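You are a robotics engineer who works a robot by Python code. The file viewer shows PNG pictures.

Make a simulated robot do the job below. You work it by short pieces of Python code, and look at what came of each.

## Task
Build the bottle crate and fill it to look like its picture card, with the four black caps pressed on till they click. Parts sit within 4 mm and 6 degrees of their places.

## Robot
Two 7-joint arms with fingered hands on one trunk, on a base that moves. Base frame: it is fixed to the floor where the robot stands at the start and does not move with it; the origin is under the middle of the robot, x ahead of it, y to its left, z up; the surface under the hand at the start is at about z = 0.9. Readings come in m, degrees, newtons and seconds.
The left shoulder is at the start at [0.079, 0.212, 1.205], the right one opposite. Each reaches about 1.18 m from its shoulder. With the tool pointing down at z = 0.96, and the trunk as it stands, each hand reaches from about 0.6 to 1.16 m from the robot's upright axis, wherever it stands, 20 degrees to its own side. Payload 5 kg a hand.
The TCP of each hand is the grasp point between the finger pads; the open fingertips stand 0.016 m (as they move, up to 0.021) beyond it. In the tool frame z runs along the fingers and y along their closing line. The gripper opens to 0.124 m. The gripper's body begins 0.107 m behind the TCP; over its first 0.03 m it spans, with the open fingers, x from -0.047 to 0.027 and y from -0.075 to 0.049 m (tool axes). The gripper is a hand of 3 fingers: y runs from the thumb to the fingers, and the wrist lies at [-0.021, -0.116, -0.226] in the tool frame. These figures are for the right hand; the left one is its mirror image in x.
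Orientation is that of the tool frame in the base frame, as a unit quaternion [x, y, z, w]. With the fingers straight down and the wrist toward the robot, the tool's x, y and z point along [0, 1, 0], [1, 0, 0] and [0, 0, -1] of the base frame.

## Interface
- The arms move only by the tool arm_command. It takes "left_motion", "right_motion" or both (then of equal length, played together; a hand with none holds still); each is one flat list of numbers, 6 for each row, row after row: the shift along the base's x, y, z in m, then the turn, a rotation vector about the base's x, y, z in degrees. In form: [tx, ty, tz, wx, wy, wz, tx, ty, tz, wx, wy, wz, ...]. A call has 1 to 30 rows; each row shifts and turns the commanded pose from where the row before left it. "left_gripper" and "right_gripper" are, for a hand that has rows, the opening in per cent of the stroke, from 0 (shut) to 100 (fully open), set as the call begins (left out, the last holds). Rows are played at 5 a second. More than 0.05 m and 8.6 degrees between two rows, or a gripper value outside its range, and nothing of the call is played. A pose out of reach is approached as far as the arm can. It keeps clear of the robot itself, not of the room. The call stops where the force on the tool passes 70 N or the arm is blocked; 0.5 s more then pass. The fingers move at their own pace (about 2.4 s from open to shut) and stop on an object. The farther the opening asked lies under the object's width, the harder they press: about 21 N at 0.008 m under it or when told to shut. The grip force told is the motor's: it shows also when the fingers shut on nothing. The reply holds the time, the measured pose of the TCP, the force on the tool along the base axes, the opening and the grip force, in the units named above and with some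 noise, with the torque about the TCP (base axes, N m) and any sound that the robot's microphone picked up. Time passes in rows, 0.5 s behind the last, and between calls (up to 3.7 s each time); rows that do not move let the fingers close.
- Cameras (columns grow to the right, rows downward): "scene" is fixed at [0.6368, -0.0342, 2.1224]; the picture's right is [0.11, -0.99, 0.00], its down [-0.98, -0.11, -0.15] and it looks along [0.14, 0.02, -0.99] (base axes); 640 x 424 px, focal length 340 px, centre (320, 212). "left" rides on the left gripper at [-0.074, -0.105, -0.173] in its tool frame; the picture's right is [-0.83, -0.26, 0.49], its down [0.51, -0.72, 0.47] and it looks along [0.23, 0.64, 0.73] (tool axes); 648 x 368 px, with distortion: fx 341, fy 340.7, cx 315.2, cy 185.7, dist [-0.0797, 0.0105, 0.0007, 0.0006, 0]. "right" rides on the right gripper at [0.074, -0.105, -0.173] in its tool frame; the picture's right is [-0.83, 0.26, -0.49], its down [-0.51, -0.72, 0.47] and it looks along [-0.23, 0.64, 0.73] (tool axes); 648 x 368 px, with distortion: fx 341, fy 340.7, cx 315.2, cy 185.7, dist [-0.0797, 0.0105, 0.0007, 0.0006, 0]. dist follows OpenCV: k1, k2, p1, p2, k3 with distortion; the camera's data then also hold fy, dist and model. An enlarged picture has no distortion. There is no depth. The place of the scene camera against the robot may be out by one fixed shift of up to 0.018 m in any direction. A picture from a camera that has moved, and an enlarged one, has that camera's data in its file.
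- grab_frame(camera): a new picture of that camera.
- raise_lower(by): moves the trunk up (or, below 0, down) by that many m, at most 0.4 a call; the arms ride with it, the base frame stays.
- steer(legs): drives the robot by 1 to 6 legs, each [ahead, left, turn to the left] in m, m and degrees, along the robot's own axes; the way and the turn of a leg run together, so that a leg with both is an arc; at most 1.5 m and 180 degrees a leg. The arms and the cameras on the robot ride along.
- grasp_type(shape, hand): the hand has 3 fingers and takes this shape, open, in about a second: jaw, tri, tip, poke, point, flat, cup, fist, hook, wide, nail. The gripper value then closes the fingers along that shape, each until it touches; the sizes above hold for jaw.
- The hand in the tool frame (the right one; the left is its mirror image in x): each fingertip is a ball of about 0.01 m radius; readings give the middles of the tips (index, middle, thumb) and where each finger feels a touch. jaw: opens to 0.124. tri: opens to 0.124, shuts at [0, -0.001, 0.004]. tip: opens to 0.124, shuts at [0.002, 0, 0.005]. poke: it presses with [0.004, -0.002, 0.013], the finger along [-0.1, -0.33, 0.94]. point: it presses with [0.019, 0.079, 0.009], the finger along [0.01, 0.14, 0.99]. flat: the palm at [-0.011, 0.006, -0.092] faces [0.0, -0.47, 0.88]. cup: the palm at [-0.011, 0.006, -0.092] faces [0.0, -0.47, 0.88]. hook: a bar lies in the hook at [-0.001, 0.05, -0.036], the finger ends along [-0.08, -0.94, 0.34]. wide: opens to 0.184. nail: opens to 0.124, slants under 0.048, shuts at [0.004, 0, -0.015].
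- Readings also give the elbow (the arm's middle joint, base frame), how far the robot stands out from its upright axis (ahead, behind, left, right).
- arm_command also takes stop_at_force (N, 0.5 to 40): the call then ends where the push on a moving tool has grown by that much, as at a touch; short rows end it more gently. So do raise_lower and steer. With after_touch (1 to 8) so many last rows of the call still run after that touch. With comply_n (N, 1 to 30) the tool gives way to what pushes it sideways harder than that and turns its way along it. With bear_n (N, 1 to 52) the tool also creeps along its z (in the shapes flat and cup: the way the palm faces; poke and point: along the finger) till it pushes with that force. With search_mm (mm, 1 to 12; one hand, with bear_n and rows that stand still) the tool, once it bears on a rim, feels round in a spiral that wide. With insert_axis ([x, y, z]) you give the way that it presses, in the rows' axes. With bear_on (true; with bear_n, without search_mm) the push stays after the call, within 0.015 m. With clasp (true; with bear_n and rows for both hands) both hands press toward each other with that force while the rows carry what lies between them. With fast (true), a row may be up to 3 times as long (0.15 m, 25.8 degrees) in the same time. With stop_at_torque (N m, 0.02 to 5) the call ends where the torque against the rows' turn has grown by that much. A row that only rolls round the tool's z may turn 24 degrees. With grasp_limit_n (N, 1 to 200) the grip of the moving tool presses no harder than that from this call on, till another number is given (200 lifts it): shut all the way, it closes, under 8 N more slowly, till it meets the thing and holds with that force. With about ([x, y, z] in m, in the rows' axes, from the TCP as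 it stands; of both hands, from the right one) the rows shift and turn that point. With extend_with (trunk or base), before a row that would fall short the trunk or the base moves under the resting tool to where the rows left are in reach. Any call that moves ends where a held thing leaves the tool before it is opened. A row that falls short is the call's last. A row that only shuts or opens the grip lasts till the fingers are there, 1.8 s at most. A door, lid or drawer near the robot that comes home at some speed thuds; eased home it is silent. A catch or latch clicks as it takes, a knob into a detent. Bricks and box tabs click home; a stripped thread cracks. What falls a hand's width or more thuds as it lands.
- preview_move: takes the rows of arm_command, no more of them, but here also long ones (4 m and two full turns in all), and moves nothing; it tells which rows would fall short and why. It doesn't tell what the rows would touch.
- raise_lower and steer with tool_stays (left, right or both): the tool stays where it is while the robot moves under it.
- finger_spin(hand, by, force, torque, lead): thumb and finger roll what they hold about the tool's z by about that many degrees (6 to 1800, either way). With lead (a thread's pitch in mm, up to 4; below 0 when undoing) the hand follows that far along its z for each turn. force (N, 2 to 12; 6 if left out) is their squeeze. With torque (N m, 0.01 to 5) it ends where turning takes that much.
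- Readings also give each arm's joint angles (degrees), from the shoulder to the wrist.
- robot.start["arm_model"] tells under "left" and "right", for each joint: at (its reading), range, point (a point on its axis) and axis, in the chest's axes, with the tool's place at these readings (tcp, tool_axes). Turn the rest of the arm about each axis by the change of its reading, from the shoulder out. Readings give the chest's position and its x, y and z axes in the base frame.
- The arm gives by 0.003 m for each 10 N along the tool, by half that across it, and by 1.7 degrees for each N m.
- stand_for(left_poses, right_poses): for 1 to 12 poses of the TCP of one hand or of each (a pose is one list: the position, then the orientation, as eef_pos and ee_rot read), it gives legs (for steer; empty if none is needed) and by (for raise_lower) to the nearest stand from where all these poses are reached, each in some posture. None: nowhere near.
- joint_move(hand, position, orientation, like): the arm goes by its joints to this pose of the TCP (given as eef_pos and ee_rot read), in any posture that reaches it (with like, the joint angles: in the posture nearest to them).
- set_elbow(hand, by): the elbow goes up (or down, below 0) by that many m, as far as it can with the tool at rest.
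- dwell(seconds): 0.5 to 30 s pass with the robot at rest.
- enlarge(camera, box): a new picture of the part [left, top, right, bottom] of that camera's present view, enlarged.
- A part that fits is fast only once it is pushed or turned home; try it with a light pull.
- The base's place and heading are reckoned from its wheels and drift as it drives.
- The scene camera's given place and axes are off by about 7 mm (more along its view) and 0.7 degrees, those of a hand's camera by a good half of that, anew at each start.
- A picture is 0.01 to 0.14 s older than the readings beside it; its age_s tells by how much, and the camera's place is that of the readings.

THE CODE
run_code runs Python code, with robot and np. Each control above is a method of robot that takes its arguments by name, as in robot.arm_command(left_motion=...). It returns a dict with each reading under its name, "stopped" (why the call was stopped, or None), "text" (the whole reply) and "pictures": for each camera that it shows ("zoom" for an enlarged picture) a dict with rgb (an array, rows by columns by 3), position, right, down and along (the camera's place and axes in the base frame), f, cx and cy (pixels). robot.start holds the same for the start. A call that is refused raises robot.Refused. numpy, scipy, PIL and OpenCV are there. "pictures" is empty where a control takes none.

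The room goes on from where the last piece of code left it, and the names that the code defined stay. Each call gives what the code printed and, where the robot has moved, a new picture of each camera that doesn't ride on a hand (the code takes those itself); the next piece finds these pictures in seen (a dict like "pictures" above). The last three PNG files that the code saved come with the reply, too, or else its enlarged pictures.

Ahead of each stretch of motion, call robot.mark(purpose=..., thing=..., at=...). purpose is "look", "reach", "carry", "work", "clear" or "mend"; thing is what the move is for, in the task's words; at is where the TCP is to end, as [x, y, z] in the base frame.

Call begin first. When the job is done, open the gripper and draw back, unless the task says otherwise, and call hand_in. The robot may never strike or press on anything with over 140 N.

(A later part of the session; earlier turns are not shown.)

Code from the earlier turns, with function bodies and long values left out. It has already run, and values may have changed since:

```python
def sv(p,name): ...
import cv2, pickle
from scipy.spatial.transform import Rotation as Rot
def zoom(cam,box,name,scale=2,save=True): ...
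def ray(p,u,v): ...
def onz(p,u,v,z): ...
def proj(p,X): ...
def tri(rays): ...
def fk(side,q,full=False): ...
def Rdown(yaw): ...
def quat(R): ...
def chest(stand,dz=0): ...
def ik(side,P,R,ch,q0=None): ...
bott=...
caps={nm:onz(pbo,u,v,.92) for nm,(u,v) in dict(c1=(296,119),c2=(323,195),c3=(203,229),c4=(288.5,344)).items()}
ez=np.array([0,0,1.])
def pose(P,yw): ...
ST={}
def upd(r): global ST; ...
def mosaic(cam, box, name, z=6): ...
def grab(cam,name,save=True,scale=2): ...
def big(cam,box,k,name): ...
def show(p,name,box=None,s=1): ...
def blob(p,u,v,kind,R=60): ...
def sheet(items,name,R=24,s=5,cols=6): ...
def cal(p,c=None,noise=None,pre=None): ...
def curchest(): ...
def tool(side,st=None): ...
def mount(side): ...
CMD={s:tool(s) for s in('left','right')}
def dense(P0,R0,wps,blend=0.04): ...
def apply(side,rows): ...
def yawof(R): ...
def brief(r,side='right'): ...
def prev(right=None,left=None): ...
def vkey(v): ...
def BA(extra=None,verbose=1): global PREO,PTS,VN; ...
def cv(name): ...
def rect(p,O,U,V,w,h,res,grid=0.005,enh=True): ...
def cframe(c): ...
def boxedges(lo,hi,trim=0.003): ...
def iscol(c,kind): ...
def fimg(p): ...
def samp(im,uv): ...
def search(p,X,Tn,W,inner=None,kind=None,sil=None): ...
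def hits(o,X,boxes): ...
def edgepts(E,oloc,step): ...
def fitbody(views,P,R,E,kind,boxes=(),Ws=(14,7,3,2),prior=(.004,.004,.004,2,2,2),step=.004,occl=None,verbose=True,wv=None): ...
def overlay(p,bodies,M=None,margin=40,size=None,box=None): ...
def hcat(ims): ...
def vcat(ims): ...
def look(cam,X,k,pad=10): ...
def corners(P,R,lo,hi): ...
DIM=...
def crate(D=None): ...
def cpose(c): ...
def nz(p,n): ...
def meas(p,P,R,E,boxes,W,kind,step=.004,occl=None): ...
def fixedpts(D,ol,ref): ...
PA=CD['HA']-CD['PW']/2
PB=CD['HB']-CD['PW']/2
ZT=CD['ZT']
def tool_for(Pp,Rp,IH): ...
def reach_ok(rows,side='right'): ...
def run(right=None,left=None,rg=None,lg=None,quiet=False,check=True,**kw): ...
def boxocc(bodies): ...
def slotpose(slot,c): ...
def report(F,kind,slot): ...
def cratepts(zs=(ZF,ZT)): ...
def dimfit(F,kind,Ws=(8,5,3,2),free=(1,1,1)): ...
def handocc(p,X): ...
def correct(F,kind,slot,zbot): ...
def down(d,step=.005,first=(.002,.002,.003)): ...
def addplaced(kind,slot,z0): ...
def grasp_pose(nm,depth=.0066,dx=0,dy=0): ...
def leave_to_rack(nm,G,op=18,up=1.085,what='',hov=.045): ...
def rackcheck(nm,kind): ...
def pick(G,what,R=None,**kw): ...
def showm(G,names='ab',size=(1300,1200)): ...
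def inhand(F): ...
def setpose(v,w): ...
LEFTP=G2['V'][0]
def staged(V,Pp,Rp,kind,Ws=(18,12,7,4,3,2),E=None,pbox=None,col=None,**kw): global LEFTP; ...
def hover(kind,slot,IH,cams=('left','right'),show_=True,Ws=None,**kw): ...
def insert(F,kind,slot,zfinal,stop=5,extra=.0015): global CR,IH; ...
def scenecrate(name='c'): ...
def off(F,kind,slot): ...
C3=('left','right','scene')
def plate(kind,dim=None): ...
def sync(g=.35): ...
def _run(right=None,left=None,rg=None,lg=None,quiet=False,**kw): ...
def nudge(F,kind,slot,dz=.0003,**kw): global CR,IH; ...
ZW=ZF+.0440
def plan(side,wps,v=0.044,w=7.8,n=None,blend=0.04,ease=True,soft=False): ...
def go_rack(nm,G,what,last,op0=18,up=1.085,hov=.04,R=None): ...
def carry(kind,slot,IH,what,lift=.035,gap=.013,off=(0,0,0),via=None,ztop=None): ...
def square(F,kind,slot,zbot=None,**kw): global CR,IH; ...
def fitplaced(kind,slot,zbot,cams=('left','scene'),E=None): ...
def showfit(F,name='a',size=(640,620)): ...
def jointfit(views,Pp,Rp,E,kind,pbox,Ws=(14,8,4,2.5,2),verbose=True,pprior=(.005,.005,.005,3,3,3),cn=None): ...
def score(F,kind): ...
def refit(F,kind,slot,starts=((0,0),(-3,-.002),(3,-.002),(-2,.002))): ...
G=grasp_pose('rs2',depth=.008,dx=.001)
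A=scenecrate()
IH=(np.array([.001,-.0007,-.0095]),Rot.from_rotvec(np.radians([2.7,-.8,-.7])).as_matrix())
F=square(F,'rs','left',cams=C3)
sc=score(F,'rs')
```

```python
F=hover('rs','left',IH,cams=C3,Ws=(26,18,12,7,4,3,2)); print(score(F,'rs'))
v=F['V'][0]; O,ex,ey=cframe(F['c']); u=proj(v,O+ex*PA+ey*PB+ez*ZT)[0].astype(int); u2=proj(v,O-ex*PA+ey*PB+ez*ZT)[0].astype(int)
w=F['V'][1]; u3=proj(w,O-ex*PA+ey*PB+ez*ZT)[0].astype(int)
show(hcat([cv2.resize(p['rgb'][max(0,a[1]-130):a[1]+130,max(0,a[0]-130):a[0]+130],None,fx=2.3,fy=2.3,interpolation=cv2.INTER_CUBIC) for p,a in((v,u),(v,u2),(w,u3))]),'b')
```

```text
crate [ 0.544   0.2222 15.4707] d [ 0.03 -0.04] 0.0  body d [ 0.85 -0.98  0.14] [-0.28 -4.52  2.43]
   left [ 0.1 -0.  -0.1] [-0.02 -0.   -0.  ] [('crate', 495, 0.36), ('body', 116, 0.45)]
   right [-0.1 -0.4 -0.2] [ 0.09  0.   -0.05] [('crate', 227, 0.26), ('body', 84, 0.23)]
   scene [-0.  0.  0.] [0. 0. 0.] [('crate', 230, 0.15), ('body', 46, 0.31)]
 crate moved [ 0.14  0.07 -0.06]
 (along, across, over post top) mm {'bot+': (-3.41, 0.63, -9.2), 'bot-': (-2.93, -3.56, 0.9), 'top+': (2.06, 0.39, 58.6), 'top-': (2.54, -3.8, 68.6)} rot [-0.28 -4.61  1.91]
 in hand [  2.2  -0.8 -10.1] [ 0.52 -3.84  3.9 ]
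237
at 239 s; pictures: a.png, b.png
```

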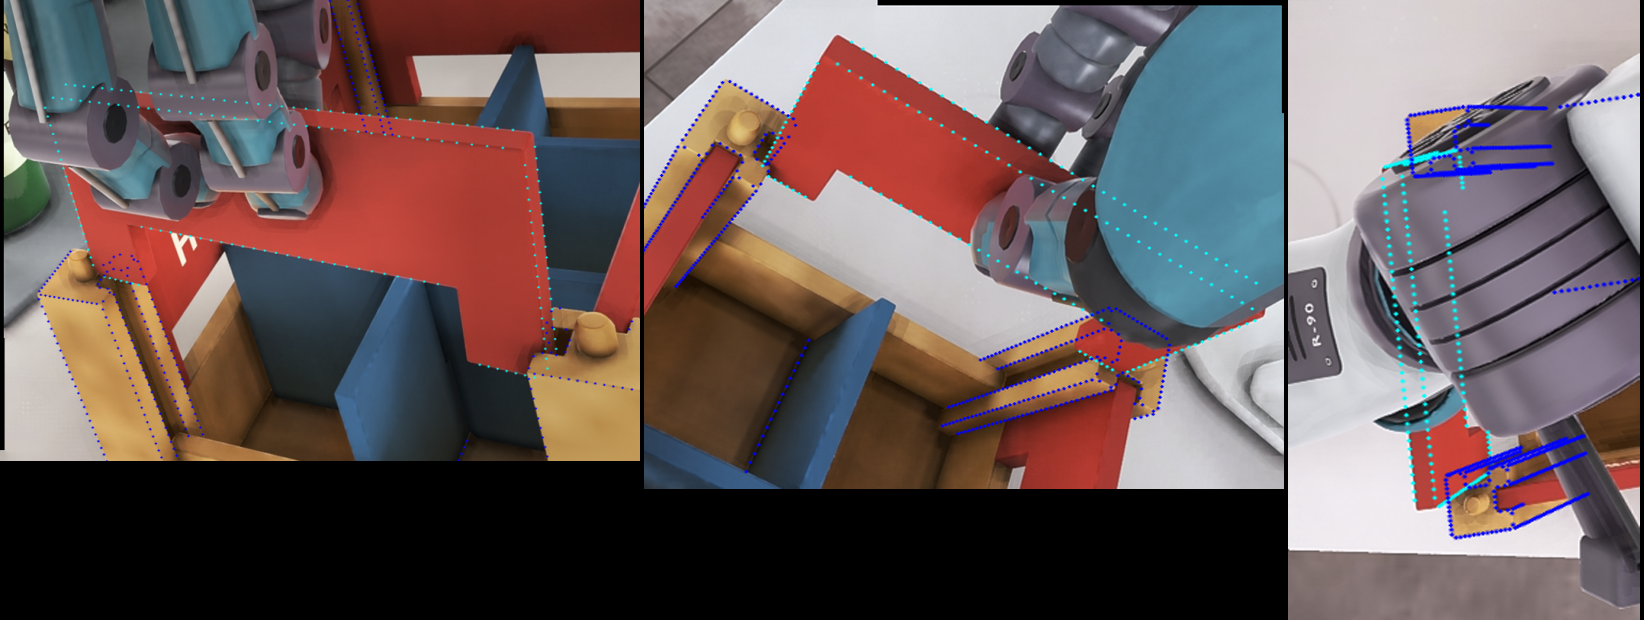

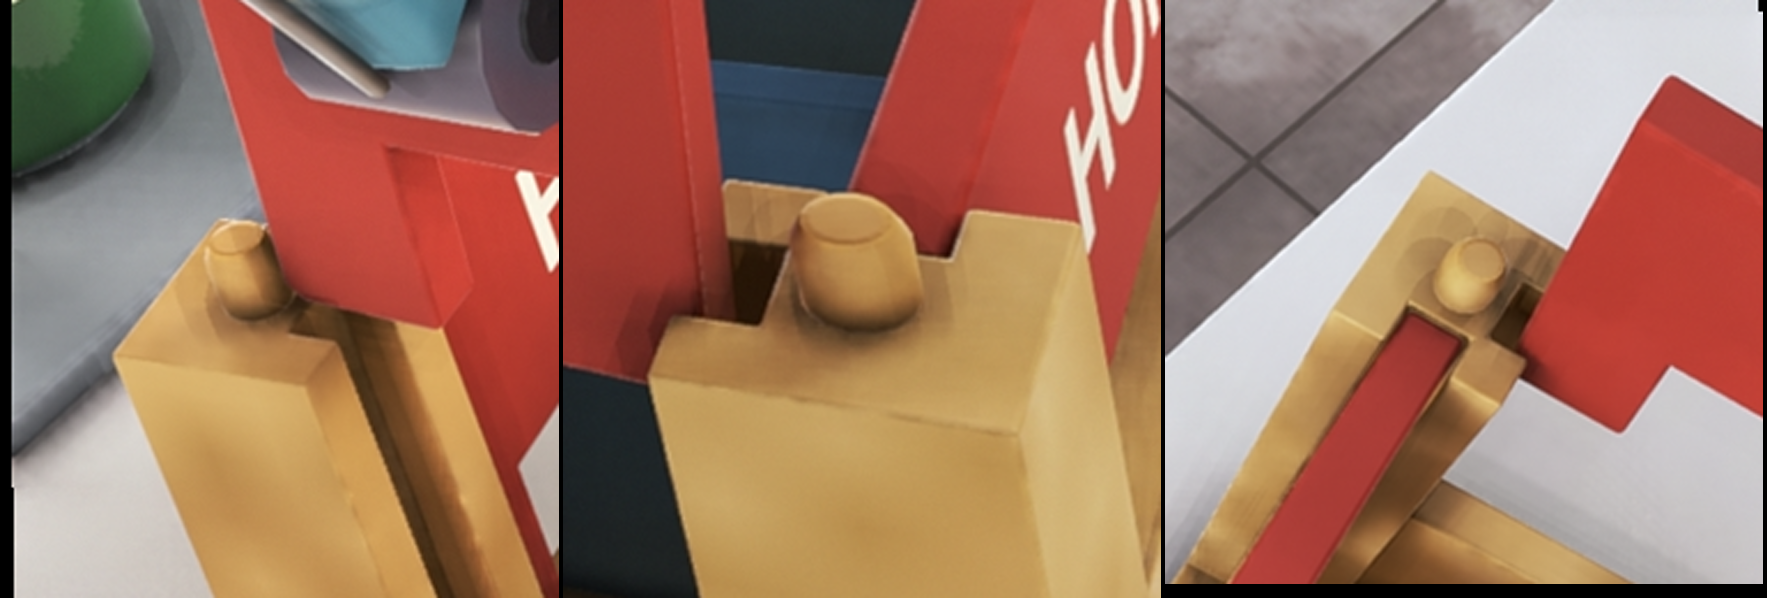

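```python
robot.mark(purpose='mend',thing='short red end panel',at=[float(x) for x in tool('right')[0]])
def to_plate_pose(F,Pt,Rt):
    dR=Rt@F['R'].T; Pc,Rc=CMD['right']; Pm=F['tool'][0]; return Pc+(Pt+dR@(Pm-F['P'])-Pm),dR@Rc
CR=F['c'].copy(); IH=inhand(F); L,T_,H=DIM['rs']; S,Rs=slotpose('left',CR)
Rt=Rs@Rot.from_euler('y',-4.2,degrees=True).as_matrix(); corner=S+Rs@[-L/2-.0002,.0003,0]+ez*(ZT+.0018); Pt=corner-Rt@[-L/2,0,H]
run(np.vstack([plan('right',[to_plate_pose(F,Pt,Rt)],n=2,ease=False),np.zeros((1,6))]),stop_at_force=6)
F=hover('rs','left',IH,cams=C3); print(score(F,'rs'))
```

```text
right t 239.9 pos [0.5134 0.3232 1.0837] err mm [0.6 0.8 1.5] roterr [-0.08  0.18 -0.2 ] F [0.6, -0.1, -1.3] T [-0.03, -0.02, 0.0] w 0.003 g 21.3 stopped None ["right joints allow a turn about the tool's z of: [360.0, 0.0]"]
 crate [ 0.544   0.2222 15.4618] d [ 0.01 -0.04] 0.01  body d [-0.67  0.21  0.66] [ 0.25 -0.51 -0.49]
   left [ 0.  -0.1 -0.1] [-0.01 -0.01  0.  ] [('crate', 487, 0.35), ('body', 117, 0.35)]
   right [-0.  -0.4 -0.2] [ 0.08  0.01 -0.03] [('crate', 238, 0.27), ('body', 84, 0.21)]
   scene [-0.  0.  0.] [0. 0. 0.] [('crate', 207, 0.15), ('body', 47, 0.24)]
 crate moved [ 0.02 -0.01 -0.01]
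 (along, across, over post top) mm {'bot+': (-1.59, 0.59, -7.3), 'bot-': (-1.19, 1.3, 2.6), 'top+': (3.79, 0.69, 60.5), 'top-': (4.18, 1.4, 70.4)} rot [ 0.1  -4.53 -0.32]
 in hand [ 1.4 -0.7 -9.5] [ 0.8  -4.34  3.42]
233
at 240 s; pictures: scene, a.png
```

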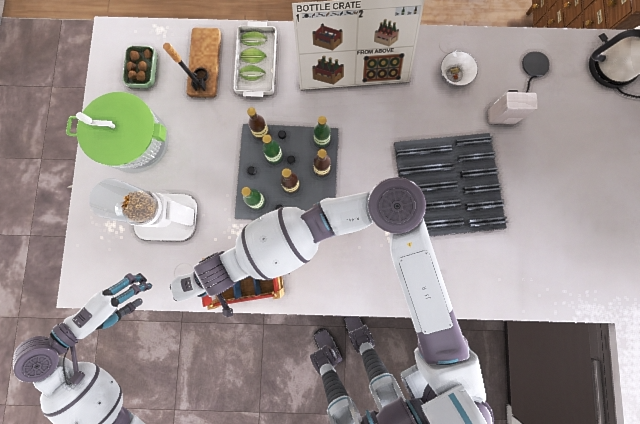

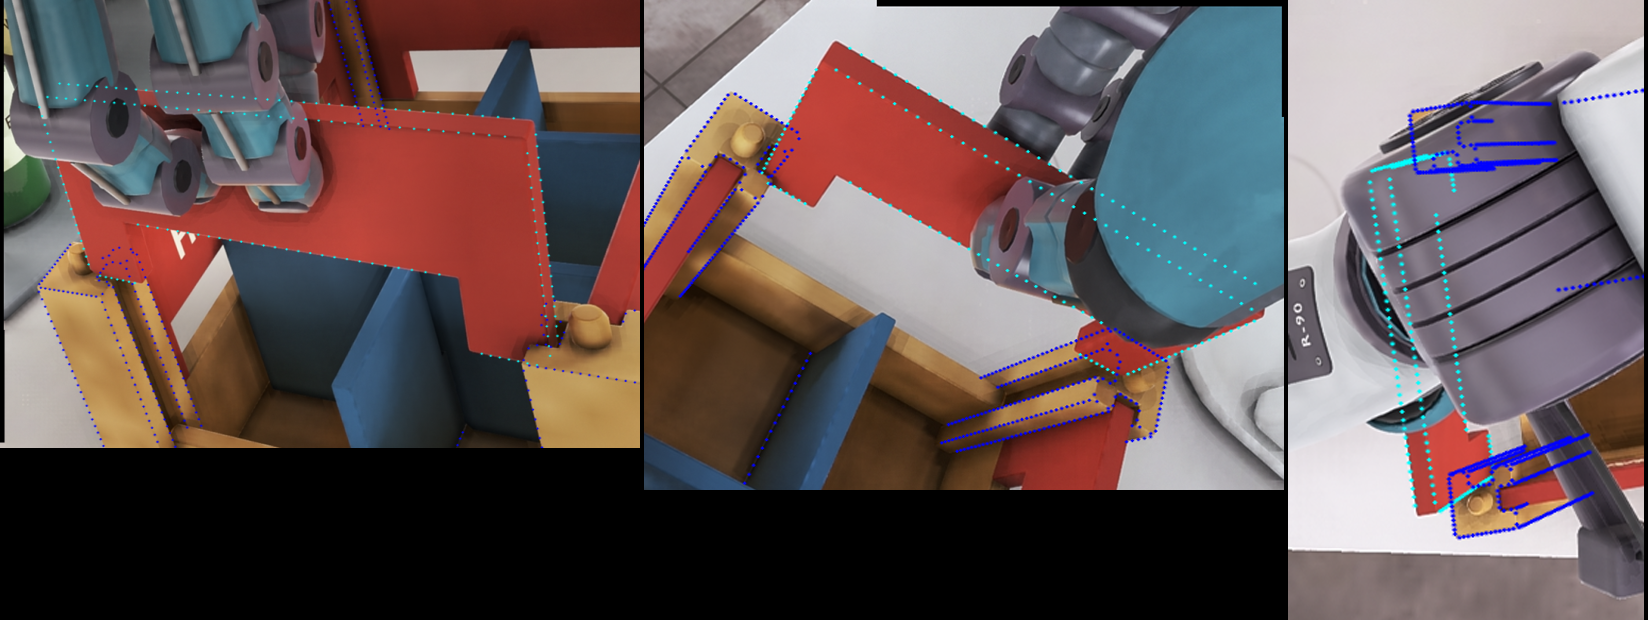

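```python
CR=F['c'].copy(); IH=inhand(F); S,Rs=slotpose('left',CR)
Rt=Rs@Rot.from_euler('y',-3.9,degrees=True).as_matrix(); corner=S+Rs@[-L/2+.0001,.0001,0]+ez*(ZT+.0012); Pt=corner-Rt@[-L/2,0,H]
run(np.vstack([plan('right',[to_plate_pose(F,Pt,Rt)],n=1,ease=False),np.zeros((1,6))]),stop_at_force=6)
F=hover('rs','left',IH,cams=C3); print(score(F,'rs'))
```

```text
right t 240.8 pos [0.5128 0.3232 1.083 ] err mm [0.5 1.9 1.5] roterr [-0.1  -0.01 -0.35] F [-0.1, -0.9, 0.1] T [-0.01, -0.02, -0.01] w 0.0034 g 20.6 stopped None ["right joints allow a turn about the tool's z of: [360.0, 0.0]"]
 crate [ 0.544   0.2222 15.4582] d [ 0.03 -0.03] -0.0  body d [ 0.3  -0.7  -0.35] [-0.13  0.17 -0.06]
   left [ 0.1 -0.1 -0.1] [-0.01  0.   -0.01] [('crate', 476, 0.32), ('body', 115, 0.45)]
   right [ 0.  -0.3 -0.2] [ 0.07  0.   -0.02] [('crate', 231, 0.26), ('body', 84, 0.18)]
   scene [-0.  0.  0.] [0. 0. 0.] [('crate', 210, 0.16), ('body', 47, 0.32)]
 crate moved [-0.02  0.03 -0.  ]
 (along, across, over post top) mm {'bot+': (0.03, 0.64, -7.0), 'bot-': (0.32, 0.46, 1.5), 'top+': (4.66, 0.57, 60.8), 'top-': (4.95, 0.39, 69.3)} rot [-0.06 -3.9   0.08]
 in hand [ 1.8 -1.3 -9.8] [ 0.66 -4.17  3.35]
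232
at 241 s; pictures: scene, a.png
```

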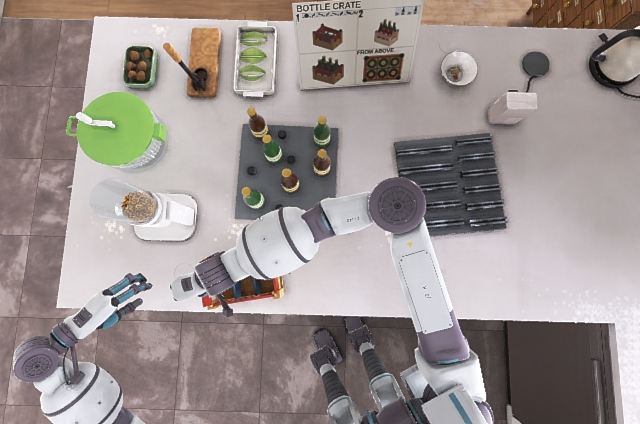

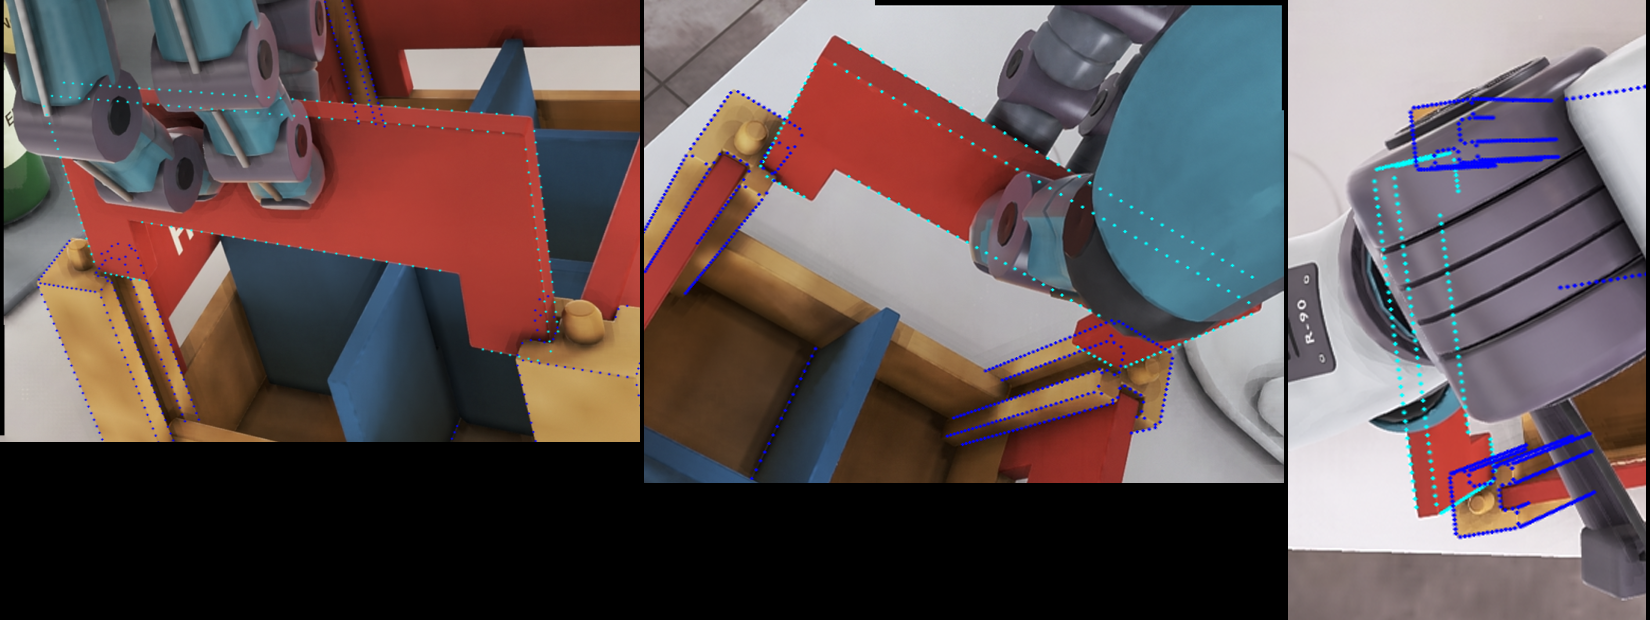

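```python
CR=F['c'].copy(); IH=inhand(F); Pn,Rn=correct(F,'rs','left',ZT-.009)
run(np.vstack([plan('right',[(Pn,Rn)],n=4,ease=False),np.zeros((1,6))]),stop_at_force=4)
F=hover('rs','left',IH,cams=C3); sc=score(F,'rs'); print(off(F,'rs','left'),sc)
zs=[(F['P']+F['R']@[s*L/2,0,H])[2]-ZT for s in(1,-1)]
if max(zs)<-.004 and sc>180:
    robot.mark(purpose='carry',thing='short red end panel',at=[float(x) for x in tool('right')[0]*[1,1,0]+ez*1.018])
    rem=insert(F,'rs','left',ZW); grab('left','b')
```

```text
right t 242.3 pos [0.5153 0.3236 1.0775] err mm [-1.2  1.7  2.1] roterr [ 0.04 -0.2  -0.39] F [-0.5, -0.3, -0.5] T [-0.01, 0.03, 0.03] w 0.0034 g 20.5 stopped None ["right joints allow a turn about the tool's z of: [360.0, 0.0]"]
 crate [ 0.5439  0.2222 15.4755] d [ 0.03 -0.05] 0.01  body d [-1.34 -0.34  0.47] [-0.29  0.33  0.23]
   left [ 0.1 -0.1 -0.1] [-0.01 -0.01  0.  ] [('crate', 478, 0.31), ('body', 113, 0.45)]
   right [ 0.2 -0.4 -0.2] [ 0.07  0.04 -0.02] [('crate', 234, 0.26), ('body', 85, 0.18)]
   scene [-0.  0.  0.] [0. 0. 0.] [('crate', 242, 0.18), ('body', 54, 0.34)]
 crate moved [-0.02 -0.    0.02]
 (along, across, over post top) mm {'bot+': (0.39, 0.64, -8.7), 'bot-': (0.39, 0.02, -8.9), 'top+': (0.26, 0.17, 59.3), 'top-': (0.26, -0.46, 59.1)} rot [-0.4   0.11  0.29]
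 in hand [ 0.5 -1.8 -9.4] [ 0.35 -3.84  3.57]
(np.float64(0.3939468145770647), np.float64(0.6449472333820784)) 233
right t 246.3 pos [0.5178 0.3233 1.0179] err mm [1.1 1.2 0.5] roterr [-0.18  0.15  0.04] F [-1.6, -0.1, 0.5] T [0.03, 0.01, 0.04] w 0.0034 g 21.2 stopped stopped in row 16 (right hand): the force on the tool changed by as much as was asked; the commanded pose now lies on the row's line, as far along as the tool got ["right joints allow a turn about the tool's z of: [170.0, 0.0]", "stopped in row 16 (right hand): the force on the tool changed by as much as was asked; the commanded pose now lies on the row's line, as far along as the tool got"]
went mm 59.6 of 60.3
at 246 s; pictures: scene, a.png, b.png
```

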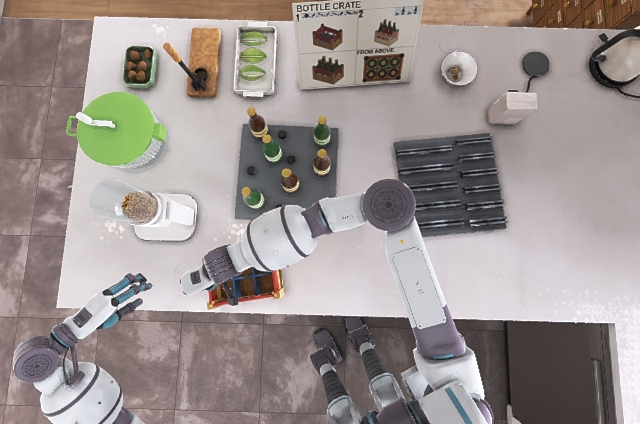

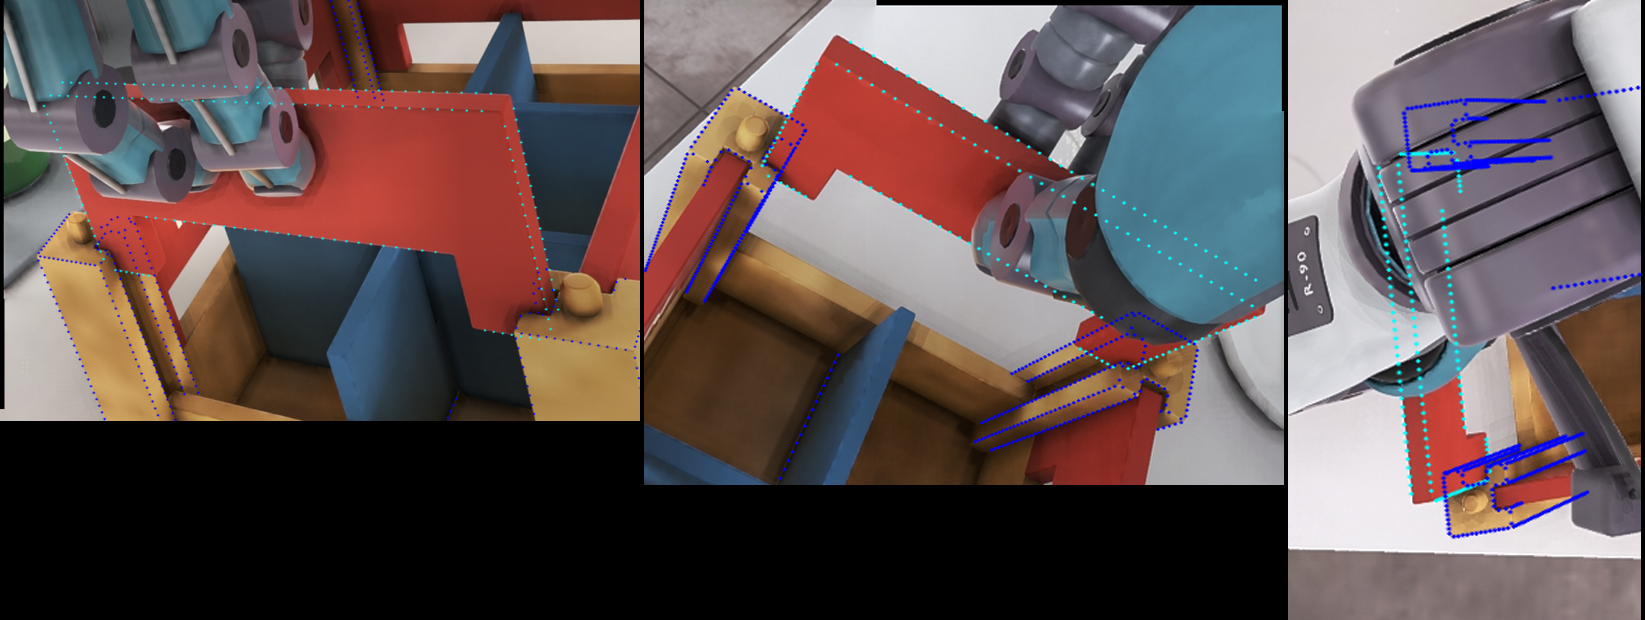

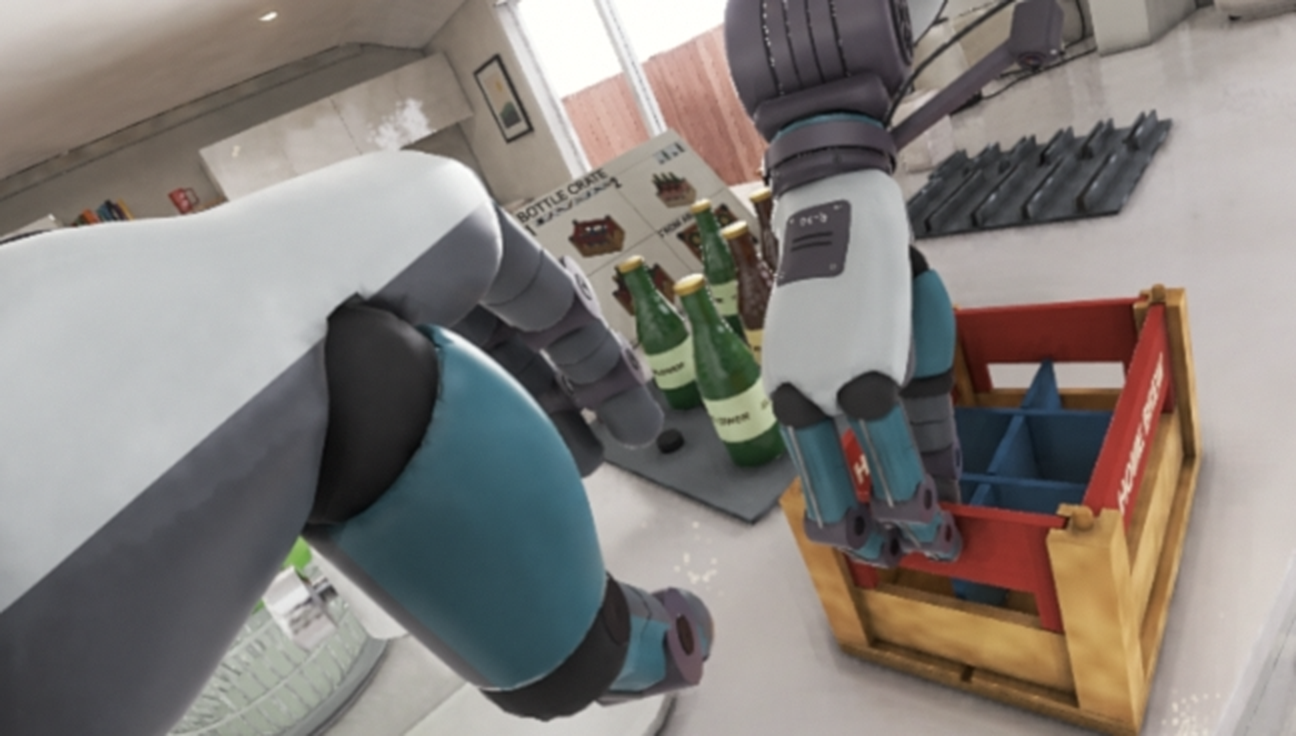

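```python
addplaced('rs','left',ZW)
p=cv('LC3'); c4=PTS['c4'].copy(); d=c4-p['position']; d[2]=0; d/=np.linalg.norm(d); u=np.cross(d,ez)
a=rect(p,c4-ez*.008,u,ez,.022,.02,.0001,grid=.002,enh=True)
p=cv('LB3'); g=PTS['g3']; d=g-p['position']; d[2]=0; d/=np.linalg.norm(d); u=np.cross(d,ez)
b=rect(p,g*[1,1,0]+ez*1.0,u,ez,.045,.11,.00025,grid=.01,enh=False)
P,R=tool('right'); v=setpose(look('left',[P+R@[x,y,z] for x in(-.08,.12) for y in(-.15,.05) for z in(-.27,0)],2),LEFTP)
c=rect(v,P+R@[0.02,-.09,-.15],R[:,0],-R[:,2],.10,.12,.00028,grid=.01,enh=False)
show(hcat([a,b,c]),'a')
```

```text
at 246 s; pictures: a.png
```

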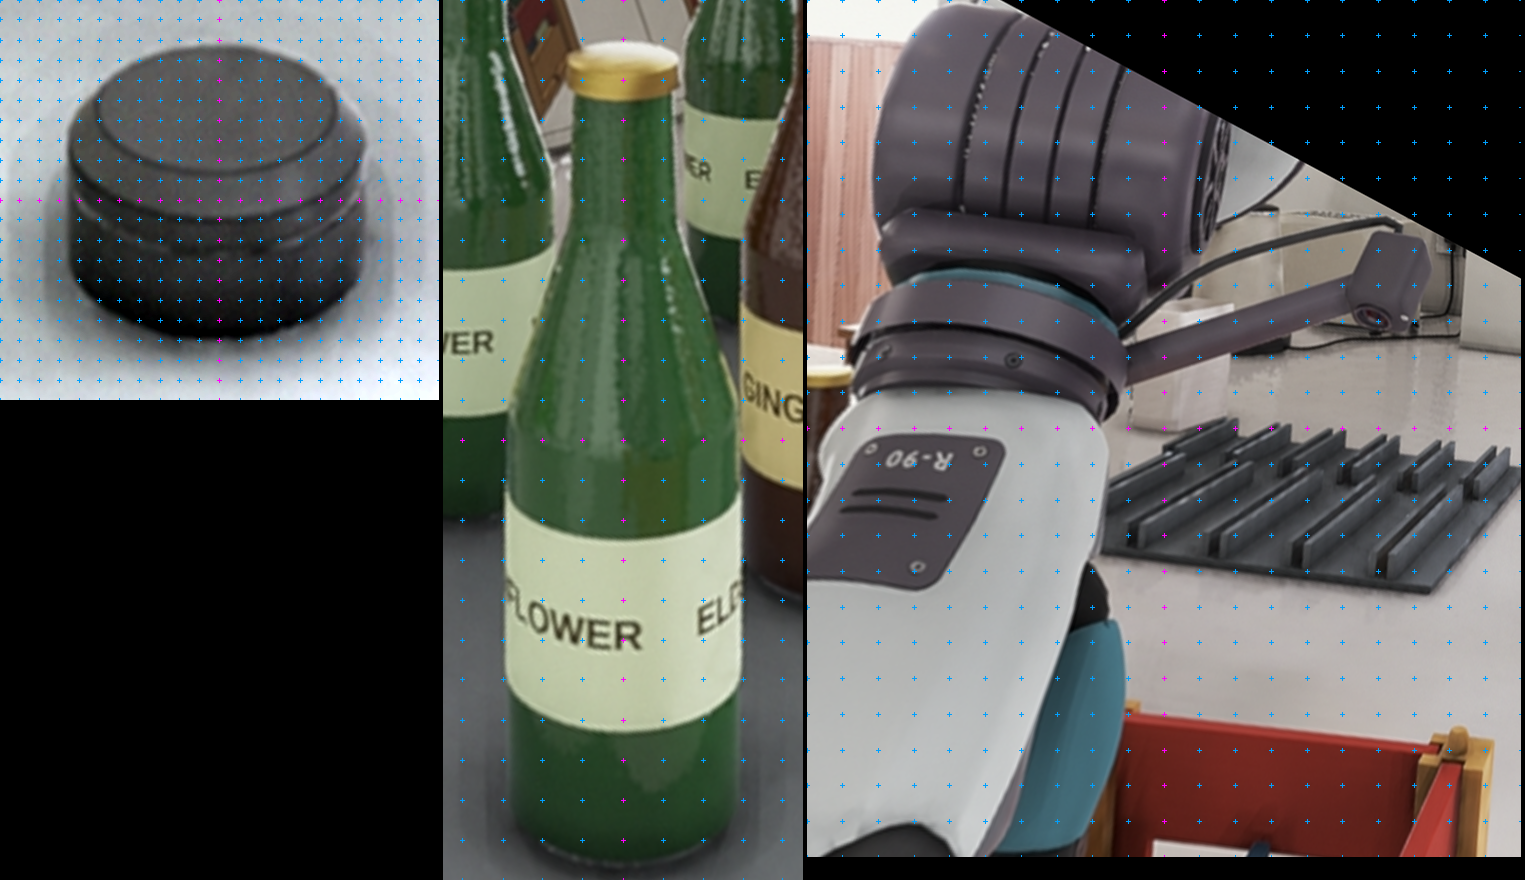

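```python
for n in('c1','c2','c3','c4'): caps[n]=PTS[n].copy()
for n in bott: bott[n]=PTS[n].copy()
P0,R0=CMD['right']; Hc=caps['c4']*[1,1,0]+ez*1.12
robot.mark(purpose='clear',thing='short red end panel',at=[float(x) for x in P0+ez*.055])
rows=plan('right',[(P0+ez*.06,R0),(Hc,Rdown(30))],blend=.03,soft=True)[:-1]; assert reach_ok(rows)
run(np.zeros((1,6)),rg=16,quiet=True)
robot.mark(purpose='reach',thing='black cap',at=[float(x) for x in caps['c4']])
run(rows,check=False)
r=upd(robot.grasp_type(shape='tip',hand='right')); brief(r); print(r['right_fingertips'],r['right_shape'],r['right_joint angles'],r['right_elbow'])
P,R=tool('right'); v=setpose(look('left',[P+R@[x,y,z] for x in(-.05,.09) for y in(-.2,.1) for z in(-.27,0.02)],3),LEFTP); print(R.T@(v['position']-P))
show(rect(v,P+R@[0.0,-.05,-.125],-R[:,1],-R[:,2],.16,.15,.0003,grid=.01,enh=False),'a')
A=scenecrate(); CR=A['c'].copy(); grab('right','b')
```

```text
right t 251.2 pos [0.7944 0.1449 1.1199] err mm [-0.1  1.6 -0.1] roterr [-0.03  0.41 -0.26] F [-0.5, -0.1, 0.9] T [-0.06, 0.02, 0.01] w 0.0204 g 0.1 stopped None ["right joints allow a turn about the tool's z of: [300.0, -50.0]"]
right t 252.1 pos [0.7941 0.145  1.1197] err mm [-0.4  1.7 -0.3] roterr [-0.03  0.41 -0.26] F [-0.9, 0.7, -0.1] T [0.02, 0.01, 0.02] w 0.1186 g 0.1 stopped None []
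[[0.0008, 0.0699, 0.0032], [-0.0134, -0.0048, -0.052], [-0.0002, -0.0708, 0.0035]] tip [129.9, 35.5, -111.7, 113.3, -115.8, 70.3, -91.2] [0.7944, -0.3513, 1.4503]
[ 0.5649 -0.2389 -0.1344]
 crate [ 0.5439  0.2222 15.4566] d [-0.05  0.01] -0.02  body d [ 0.  0. -0.] [0. 0. 0.]
   scene [ 0. -0.  0.] [-0. -0. -0.] [('crate', 628, 0.24)]
at 252 s; pictures: scene, a.png, c.png, b.png
```

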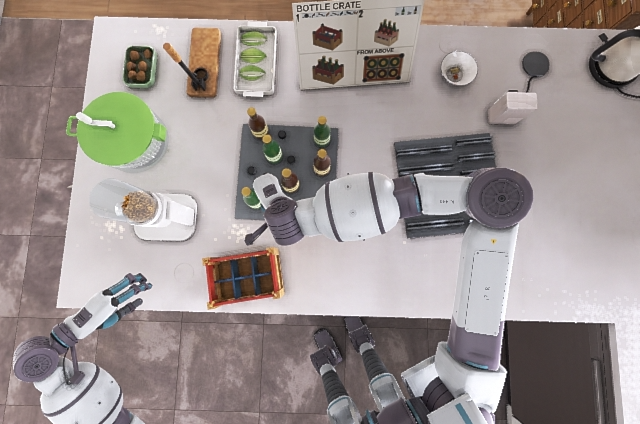

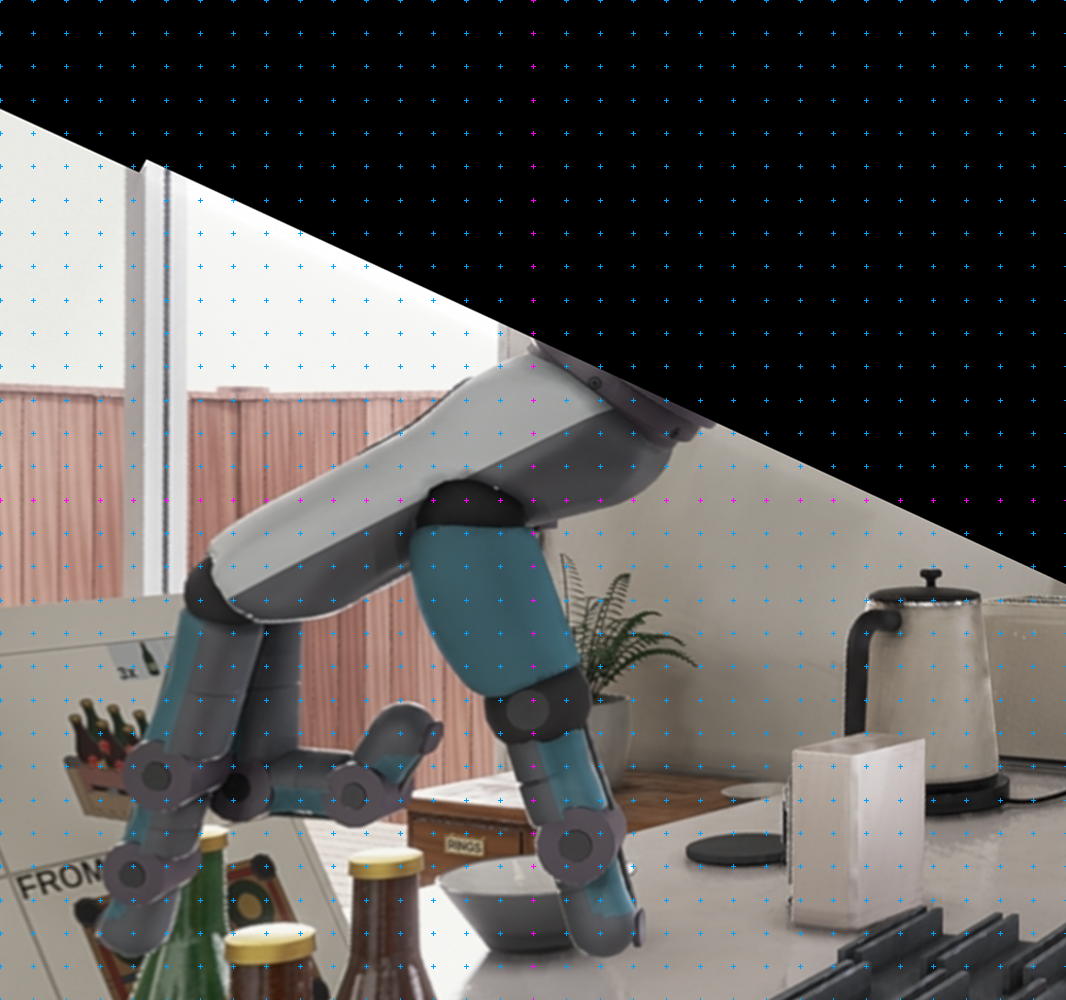

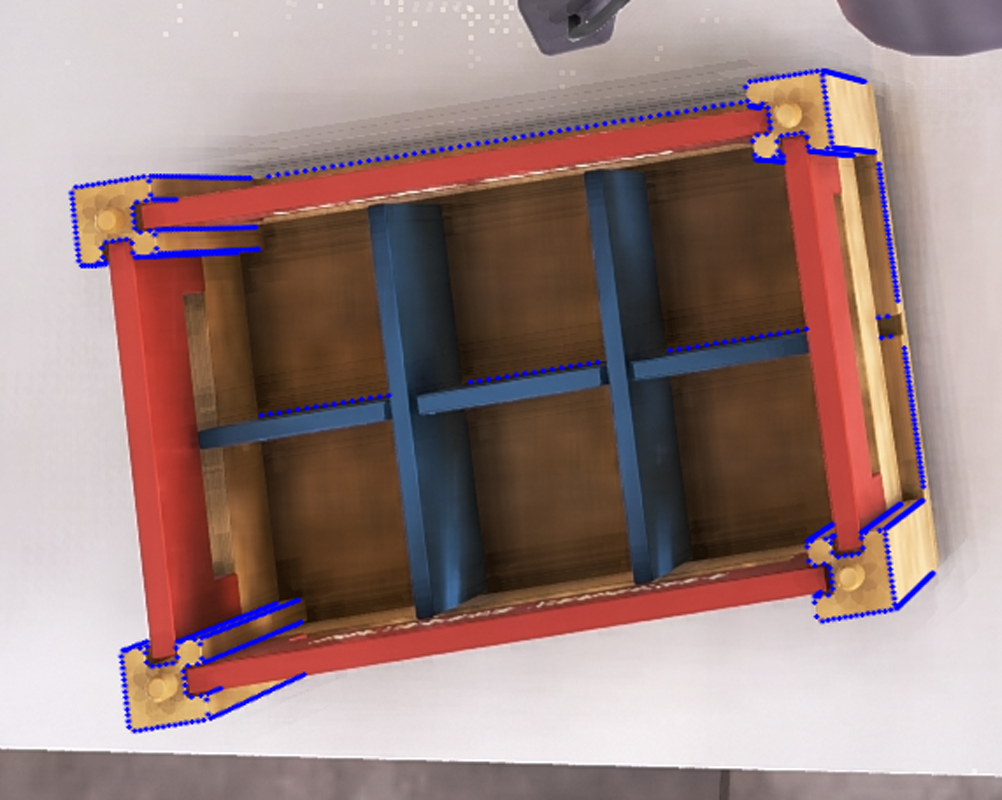

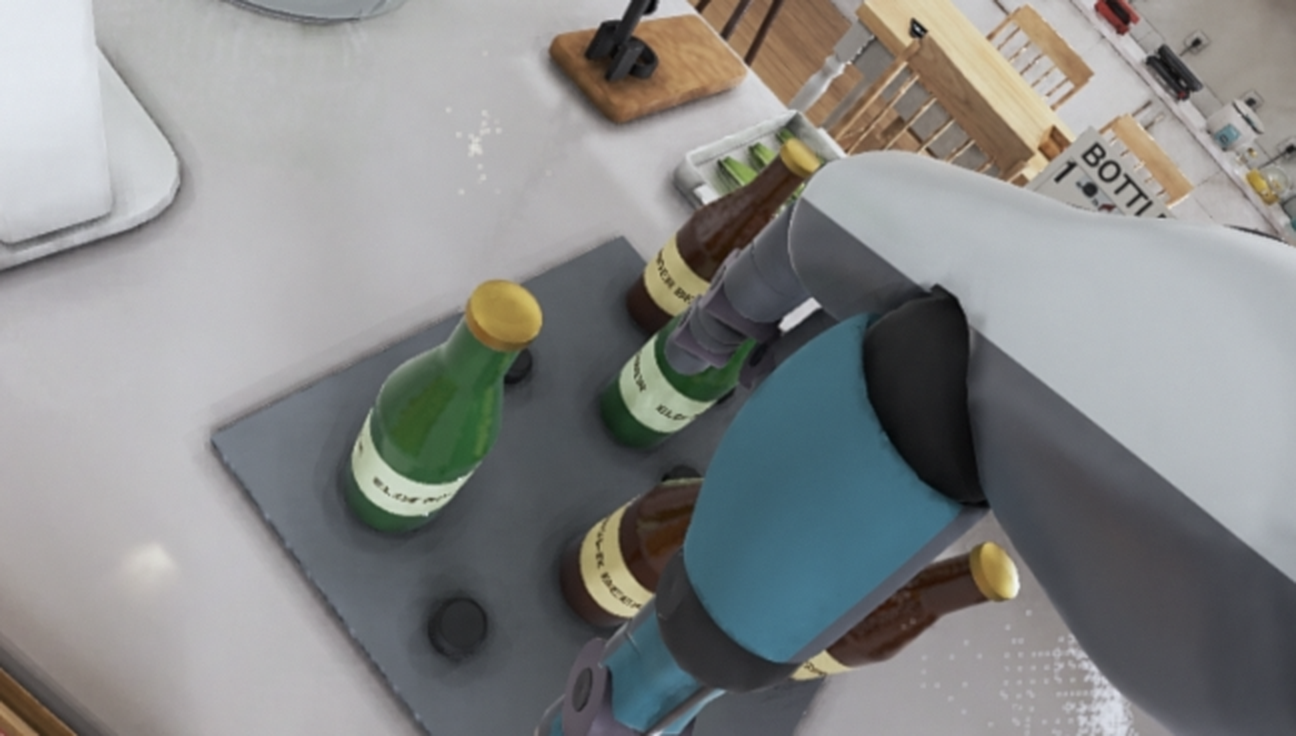

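```python
def chain(pts,n=5):
    out=[]
    for a,b in zip(pts[:-1],pts[1:]): out+=[np.array(a)+(np.array(b)-a)*t for t in np.linspace(0,1,n)]
    return out
HS=np.array(chain([(.002,.033,.004,.011),(.008,.046,-.012,.014),(.012,.052,-.041,.015),(.012,.043,-.095,.014)])+
 chain([(-.013,-.005,-.052,.011),(-.015,.004,-.036,.014),(-.017,.04,-.038,.015),(-.016,.043,-.095,.014)])+
 chain([(0,-.033,.004,.011),(.002,-.044,-.021,.016),(.006,-.049,-.06,.017),(.008,-.036,-.095,.022),(.006,-.03,-.115,.02)])+
 chain([(-.017,.035,-.103,.015),(-.022,-.02,-.13,.02),(-.025,-.065,-.145,.024)])+chain([(.011,.035,-.103,.015),(.007,-.02,-.13,.02),(0,-.065,-.145,.024)])+
 chain([(-.018,-.078,-.168,.038),(-.021,-.116,-.226,.055),(-.03,-.16,-.30,.06)])+chain([(.015,-.09,-.165,.008),(.07,-.105,-.18,.008)])+[(.078,-.11,-.182,.022)])
BP=np.array([(.906,.029),(1.005,.029),(1.055,.013),(1.087,.0125),(1.088,.014),(1.096,.014)])
BZ=np.linspace(.906,1.096,60); BRr=np.interp(BZ,BP[:,0],BP[:,1])
def clearance(P,R,bs,H=HS):
    X=H[:,:3]@R.T+P; best=(9,None,None)
    for n,b in bs.items():
        d=np.linalg.norm(X[:,:2]-b[:2],axis=1); dd=np.hypot(np.maximum(d[:,None]-BRr,0),X[:,2:3]-BZ).min(1)-H[:,3]
        i=dd.argmin()
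        if dd[i]<best[0]: best=(dd[i],n,H[i,:3].round(3).tolist())
    return best
def Rh_(yaw,roll=0,pitch=0): return Rdown(yaw)@Rot.from_euler('xy',[pitch,roll],degrees=True).as_matrix()
for cn in('c4','c3','c1','c2'):
    res=[]
    for roll in(0,-8,8,-15,15,-22,22):
        rr=sorted([(clearance(caps[cn]*[1,1,0]+ez*.9215,Rh_(yw,roll),bott),yw) for yw in range(-80,125,4)],key=lambda t:-t[0][0])
        c_,yw=rr[0]; q,e,mg=ik('right',caps[cn],Rh_(yw,roll),curchest(),ST['right_joint angles'])
        print(cn,'roll',roll,'yaw',yw,'clear',round(c_[0]*1e3,1),c_[1:],'ik',round(e),round(mg))
```

```text
c4 roll 0 yaw 24 clear 12.6 ('b3', [-0.017, 0.04, -0.038]) ik 0 27
c4 roll -8 yaw 12 clear 12.3 ('b3', [-0.017, 0.04, -0.038]) ik 0 31
c4 roll 8 yaw -56 clear 13.5 ('b3', [0.012, 0.052, -0.041]) ik 0 19
c4 roll -15 yaw 124 clear 16.6 ('g3', [-0.017, 0.04, -0.038]) ik 14 0
c4 roll 15 yaw -60 clear 20.9 ('g3', [0.002, -0.044, -0.021]) ik 0 19
c4 roll -22 yaw 124 clear 21.3 ('g3', [-0.017, 0.04, -0.038]) ik 0 0
c4 roll 22 yaw -60 clear 22.9 ('b3', [0.008, 0.046, -0.012]) ik 0 19
c3 roll 0 yaw -36 clear 12.6 ('g1', [-0.016, 0.042, -0.081]) ik 0 24
c3 roll -8 yaw -20 clear 16.4 ('g1', [-0.017, 0.04, -0.038]) ik 0 26
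c3 roll 8 yaw -80 clear 12.9 ('g1', [0.012, 0.052, -0.041]) ik 0 11
c3 roll -15 yaw -8 clear 24.2 ('g3', [-0.019, -0.088, -0.182]) ik 0 27
c3 roll 15 yaw -80 clear 17.2 ('g1', [0.012, 0.052, -0.041]) ik 0 12
c3 roll -22 yaw 0 clear 31.9 ('g3', [-0.019, -0.088, -0.182]) ik 0 25
c3 roll 22 yaw -80 clear 10.6 ('g3', [-0.02, 0.008, -0.116]) ik 0 12
c1 roll 0 yaw 36 clear 7.9 ('b1', [0.012, 0.052, -0.041]) ik 0 40
c1 roll -8 yaw 36 clear -2.7 ('b1', [0.012, 0.045, -0.082]) ik 0 42
c1 roll 8 yaw 32 clear 16.4 ('g1', [0.078, -0.11, -0.182]) ik 0 43
c1 roll -15 yaw 96 clear -5.2 ('b1', [-0.017, 0.041, -0.052]) ik 48 0
c1 roll 15 yaw 12 clear 6.1 ('g1', [0.078, -0.11, -0.182]) ik 0 38
c1 roll -22 yaw 92 clear -8.0 ('g1', [0.01, 0.021, -0.11]) ik 23 0
c1 roll 22 yaw -4 clear -0.7 ('g1', [0.004, -0.046, -0.04]) ik 0 30
c2 roll 0 yaw -40 clear -3.2 ('g1', [0.008, -0.039, -0.086]) ik 0 25
c2 roll -8 yaw -20 clear -4.0 ('b3', [-0.019, -0.088, -0.182]) ik 0 28
c2 roll 8 yaw -52 clear -1.1 ('b3', [-0.019, -0.088, -0.182]) ik 0 24
c2 roll -15 yaw 124 clear -7.8 ('g1', [-0.017, 0.04, -0.038]) ik 29 0
c2 roll 15 yaw 16 clear -3.1 ('b3', [0.042, -0.098, -0.172]) ik 0 31
c2 roll -22 yaw 84 clear -14.1 ('g1', [-0.017, 0.04, -0.038]) ik 0 14
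c2 roll 22 yaw 8 clear -0.7 ('b2', [-0.024, -0.042, -0.138]) ik 0 26
at 252 s; pictures: none, as the robot has not moved
```

```python
HSL=HS*[-1,1,1,1]
for nm,Hm in(('right',HS),('left',HSL)):
    res=[]
    for roll in range(-28,29,4):
        for pitch in(-5,0,5):
            for yw in range(-180,180,4):
                c_=clearance(caps['c2']*[1,1,0]+ez*(.9215+abs(pitch)*.0004),Rh_(yw,roll,pitch),bott,Hm); res.append((round(c_[0]*1e3,1),yw,roll,pitch,c_[1:]))
    res.sort(reverse=True); print(nm); [print('  ',x) for x in res[:8]]; print('  pitch0',[x[:4] for x in res if x[3]==0][:6])
for out in('b3','g1'):
    bs={k:v for k,v in bott.items() if k!=out}
    print(out,sorted([(round(clearance(caps['c2']*[1,1,0]+ez*.9215,Rh_(yw,roll),bs)[0]*1e3,1),yw,roll) for yw in range(-60,100,4) for roll in(0,8,15)],reverse=True)[:4])
print('c3',[(yw,round(clearance(caps['c3']*[1,1,0]+ez*.9215,Rh_(yw,0),bott)[0]*1e3,1)) for yw in range(-48,110,8)])
print('c3',[(yw,round(clearance(caps['c3']*[1,1,0]+ez*.9215,Rh_(yw,-10),bott)[0]*1e3,1)) for yw in range(-48,110,8)])
```

```text
right
   (np.float64(14.6), -160, -16, -5, ('g1', [0.0, -0.033, 0.004]))
   (np.float64(14.1), -160, -12, -5, ('b3', [-0.017, 0.04, -0.038]))
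   (np.float64(14.1), -160, -20, -5, ('g1', [0.0, -0.033, 0.004]))
   (np.float64(13.9), -164, -24, -5, ('b3', [0.008, 0.046, -0.012]))
   (np.float64(13.7), -160, -24, -5, ('g1', [0.0, -0.033, 0.004]))
   (np.float64(13.5), -164, -20, -5, ('b3', [0.008, 0.046, -0.012]))
   (np.float64(13.1), -164, -16, -5, ('b3', [0.008, 0.046, -0.012]))
   (np.float64(12.8), -156, -8, -5, ('g1', [-0.015, 0.004, -0.036]))
  pitch0 [(np.float64(12.8), -156, -20, 0), (np.float64(12.5), -160, -24, 0), (np.float64(12.1), -160, -20, 0), (np.float64(12.1), -164, -24, 0), (np.float64(11.8), -156, -16, 0), (np.float64(11.6), -164, -20, 0)]
left
   (np.float64(12.1), 172, 0, -5, ('b3', [0.017, 0.04, -0.038]))
   (np.float64(11.1), 176, 0, -5, ('b3', [-0.012, 0.052, -0.041]))
   (np.float64(10.6), -156, -24, -5, ('b3', [-0.008, 0.046, -0.012]))
   (np.float64(9.6), -152, -20, -5, ('g1', [-0.0, -0.033, 0.004]))
   (np.float64(9.5), 172, 4, -5, ('g1', [-0.009, 0.008, -0.116]))
   (np.float64(9.4), -156, -20, -5, ('b3', [-0.012, 0.052, -0.041]))
   (np.float64(9.3), 176, 4, -5, ('g1', [-0.009, 0.008, -0.116]))
   (np.float64(9.2), -152, -24, -5, ('g1', [-0.0, -0.033, 0.004]))
  pitch0 [(np.float64(9.1), -44, 8, 0), (np.float64(8.8), 176, 4, 0), (np.float64(8.7), 172, 4, 0), (np.float64(8.6), 168, 4, 0), (np.float64(8.6), 12, 24, 0), (np.float64(8.5), 20, 20, 0)]
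b3 [(np.float64(27.7), -8, 8), (np.float64(27.3), -4, 8), (np.float64(26.8), -12, 15), (np.float64(26.0), -16, 15)]
g1 [(np.float64(28.9), -60, 0), (np.float64(24.4), -56, 0), (np.float64(19.0), -52, 0), (np.float64(13.2), -48, 0)]
c3 [(-48, np.float64(6.1)), (-40, np.float64(10.5)), (-32, np.float64(12.0)), (-24, np.float64(1.8)), (-16, np.float64(-9.9)), (-8, np.float64(-20.1)), (0, np.float64(-26.8)), (8, np.float64(-27.7)), (16, np.float64(-22.6)), (24, np.float64(-14.2)), (32, np.float64(-4.3)), (40, np.float64(-6.8)), (48, np.float64(-10.9)), (56, np.float64(-11.7)), (64, np.float64(-2.9)), (72, np.float64(0.3)), (80, np.float64(6.0)), (88, np.float64(-3.4)), (96, np.float64(-15.5)), (104, np.float64(-26.8))]
c3 [(-48, np.float64(8.4)), (-40, np.float64(14.2)), (-32, np.float64(15.1)), (-24, np.float64(16.2)), (-16, np.float64(18.6)), (-8, np.float64(9.1)), (0, np.float64(-3.0)), (8, np.float64(-13.7)), (16, np.float64(-22.5)), (24, np.float64(-26.9)), (32, np.float64(-25.3)), (40, np.float64(-18.4)), (48, np.float64(-9.0)), (56, np.float64(-7.1)), (64, np.float64(1.4)), (72, np.float64(5.6)), (80, np.float64(0.4)), (88, np.float64(-0.3)), (96, np.float64(3.4)), (104, np.float64(3.7))]
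at 252 s; pictures: none, as the robot has not moved
```

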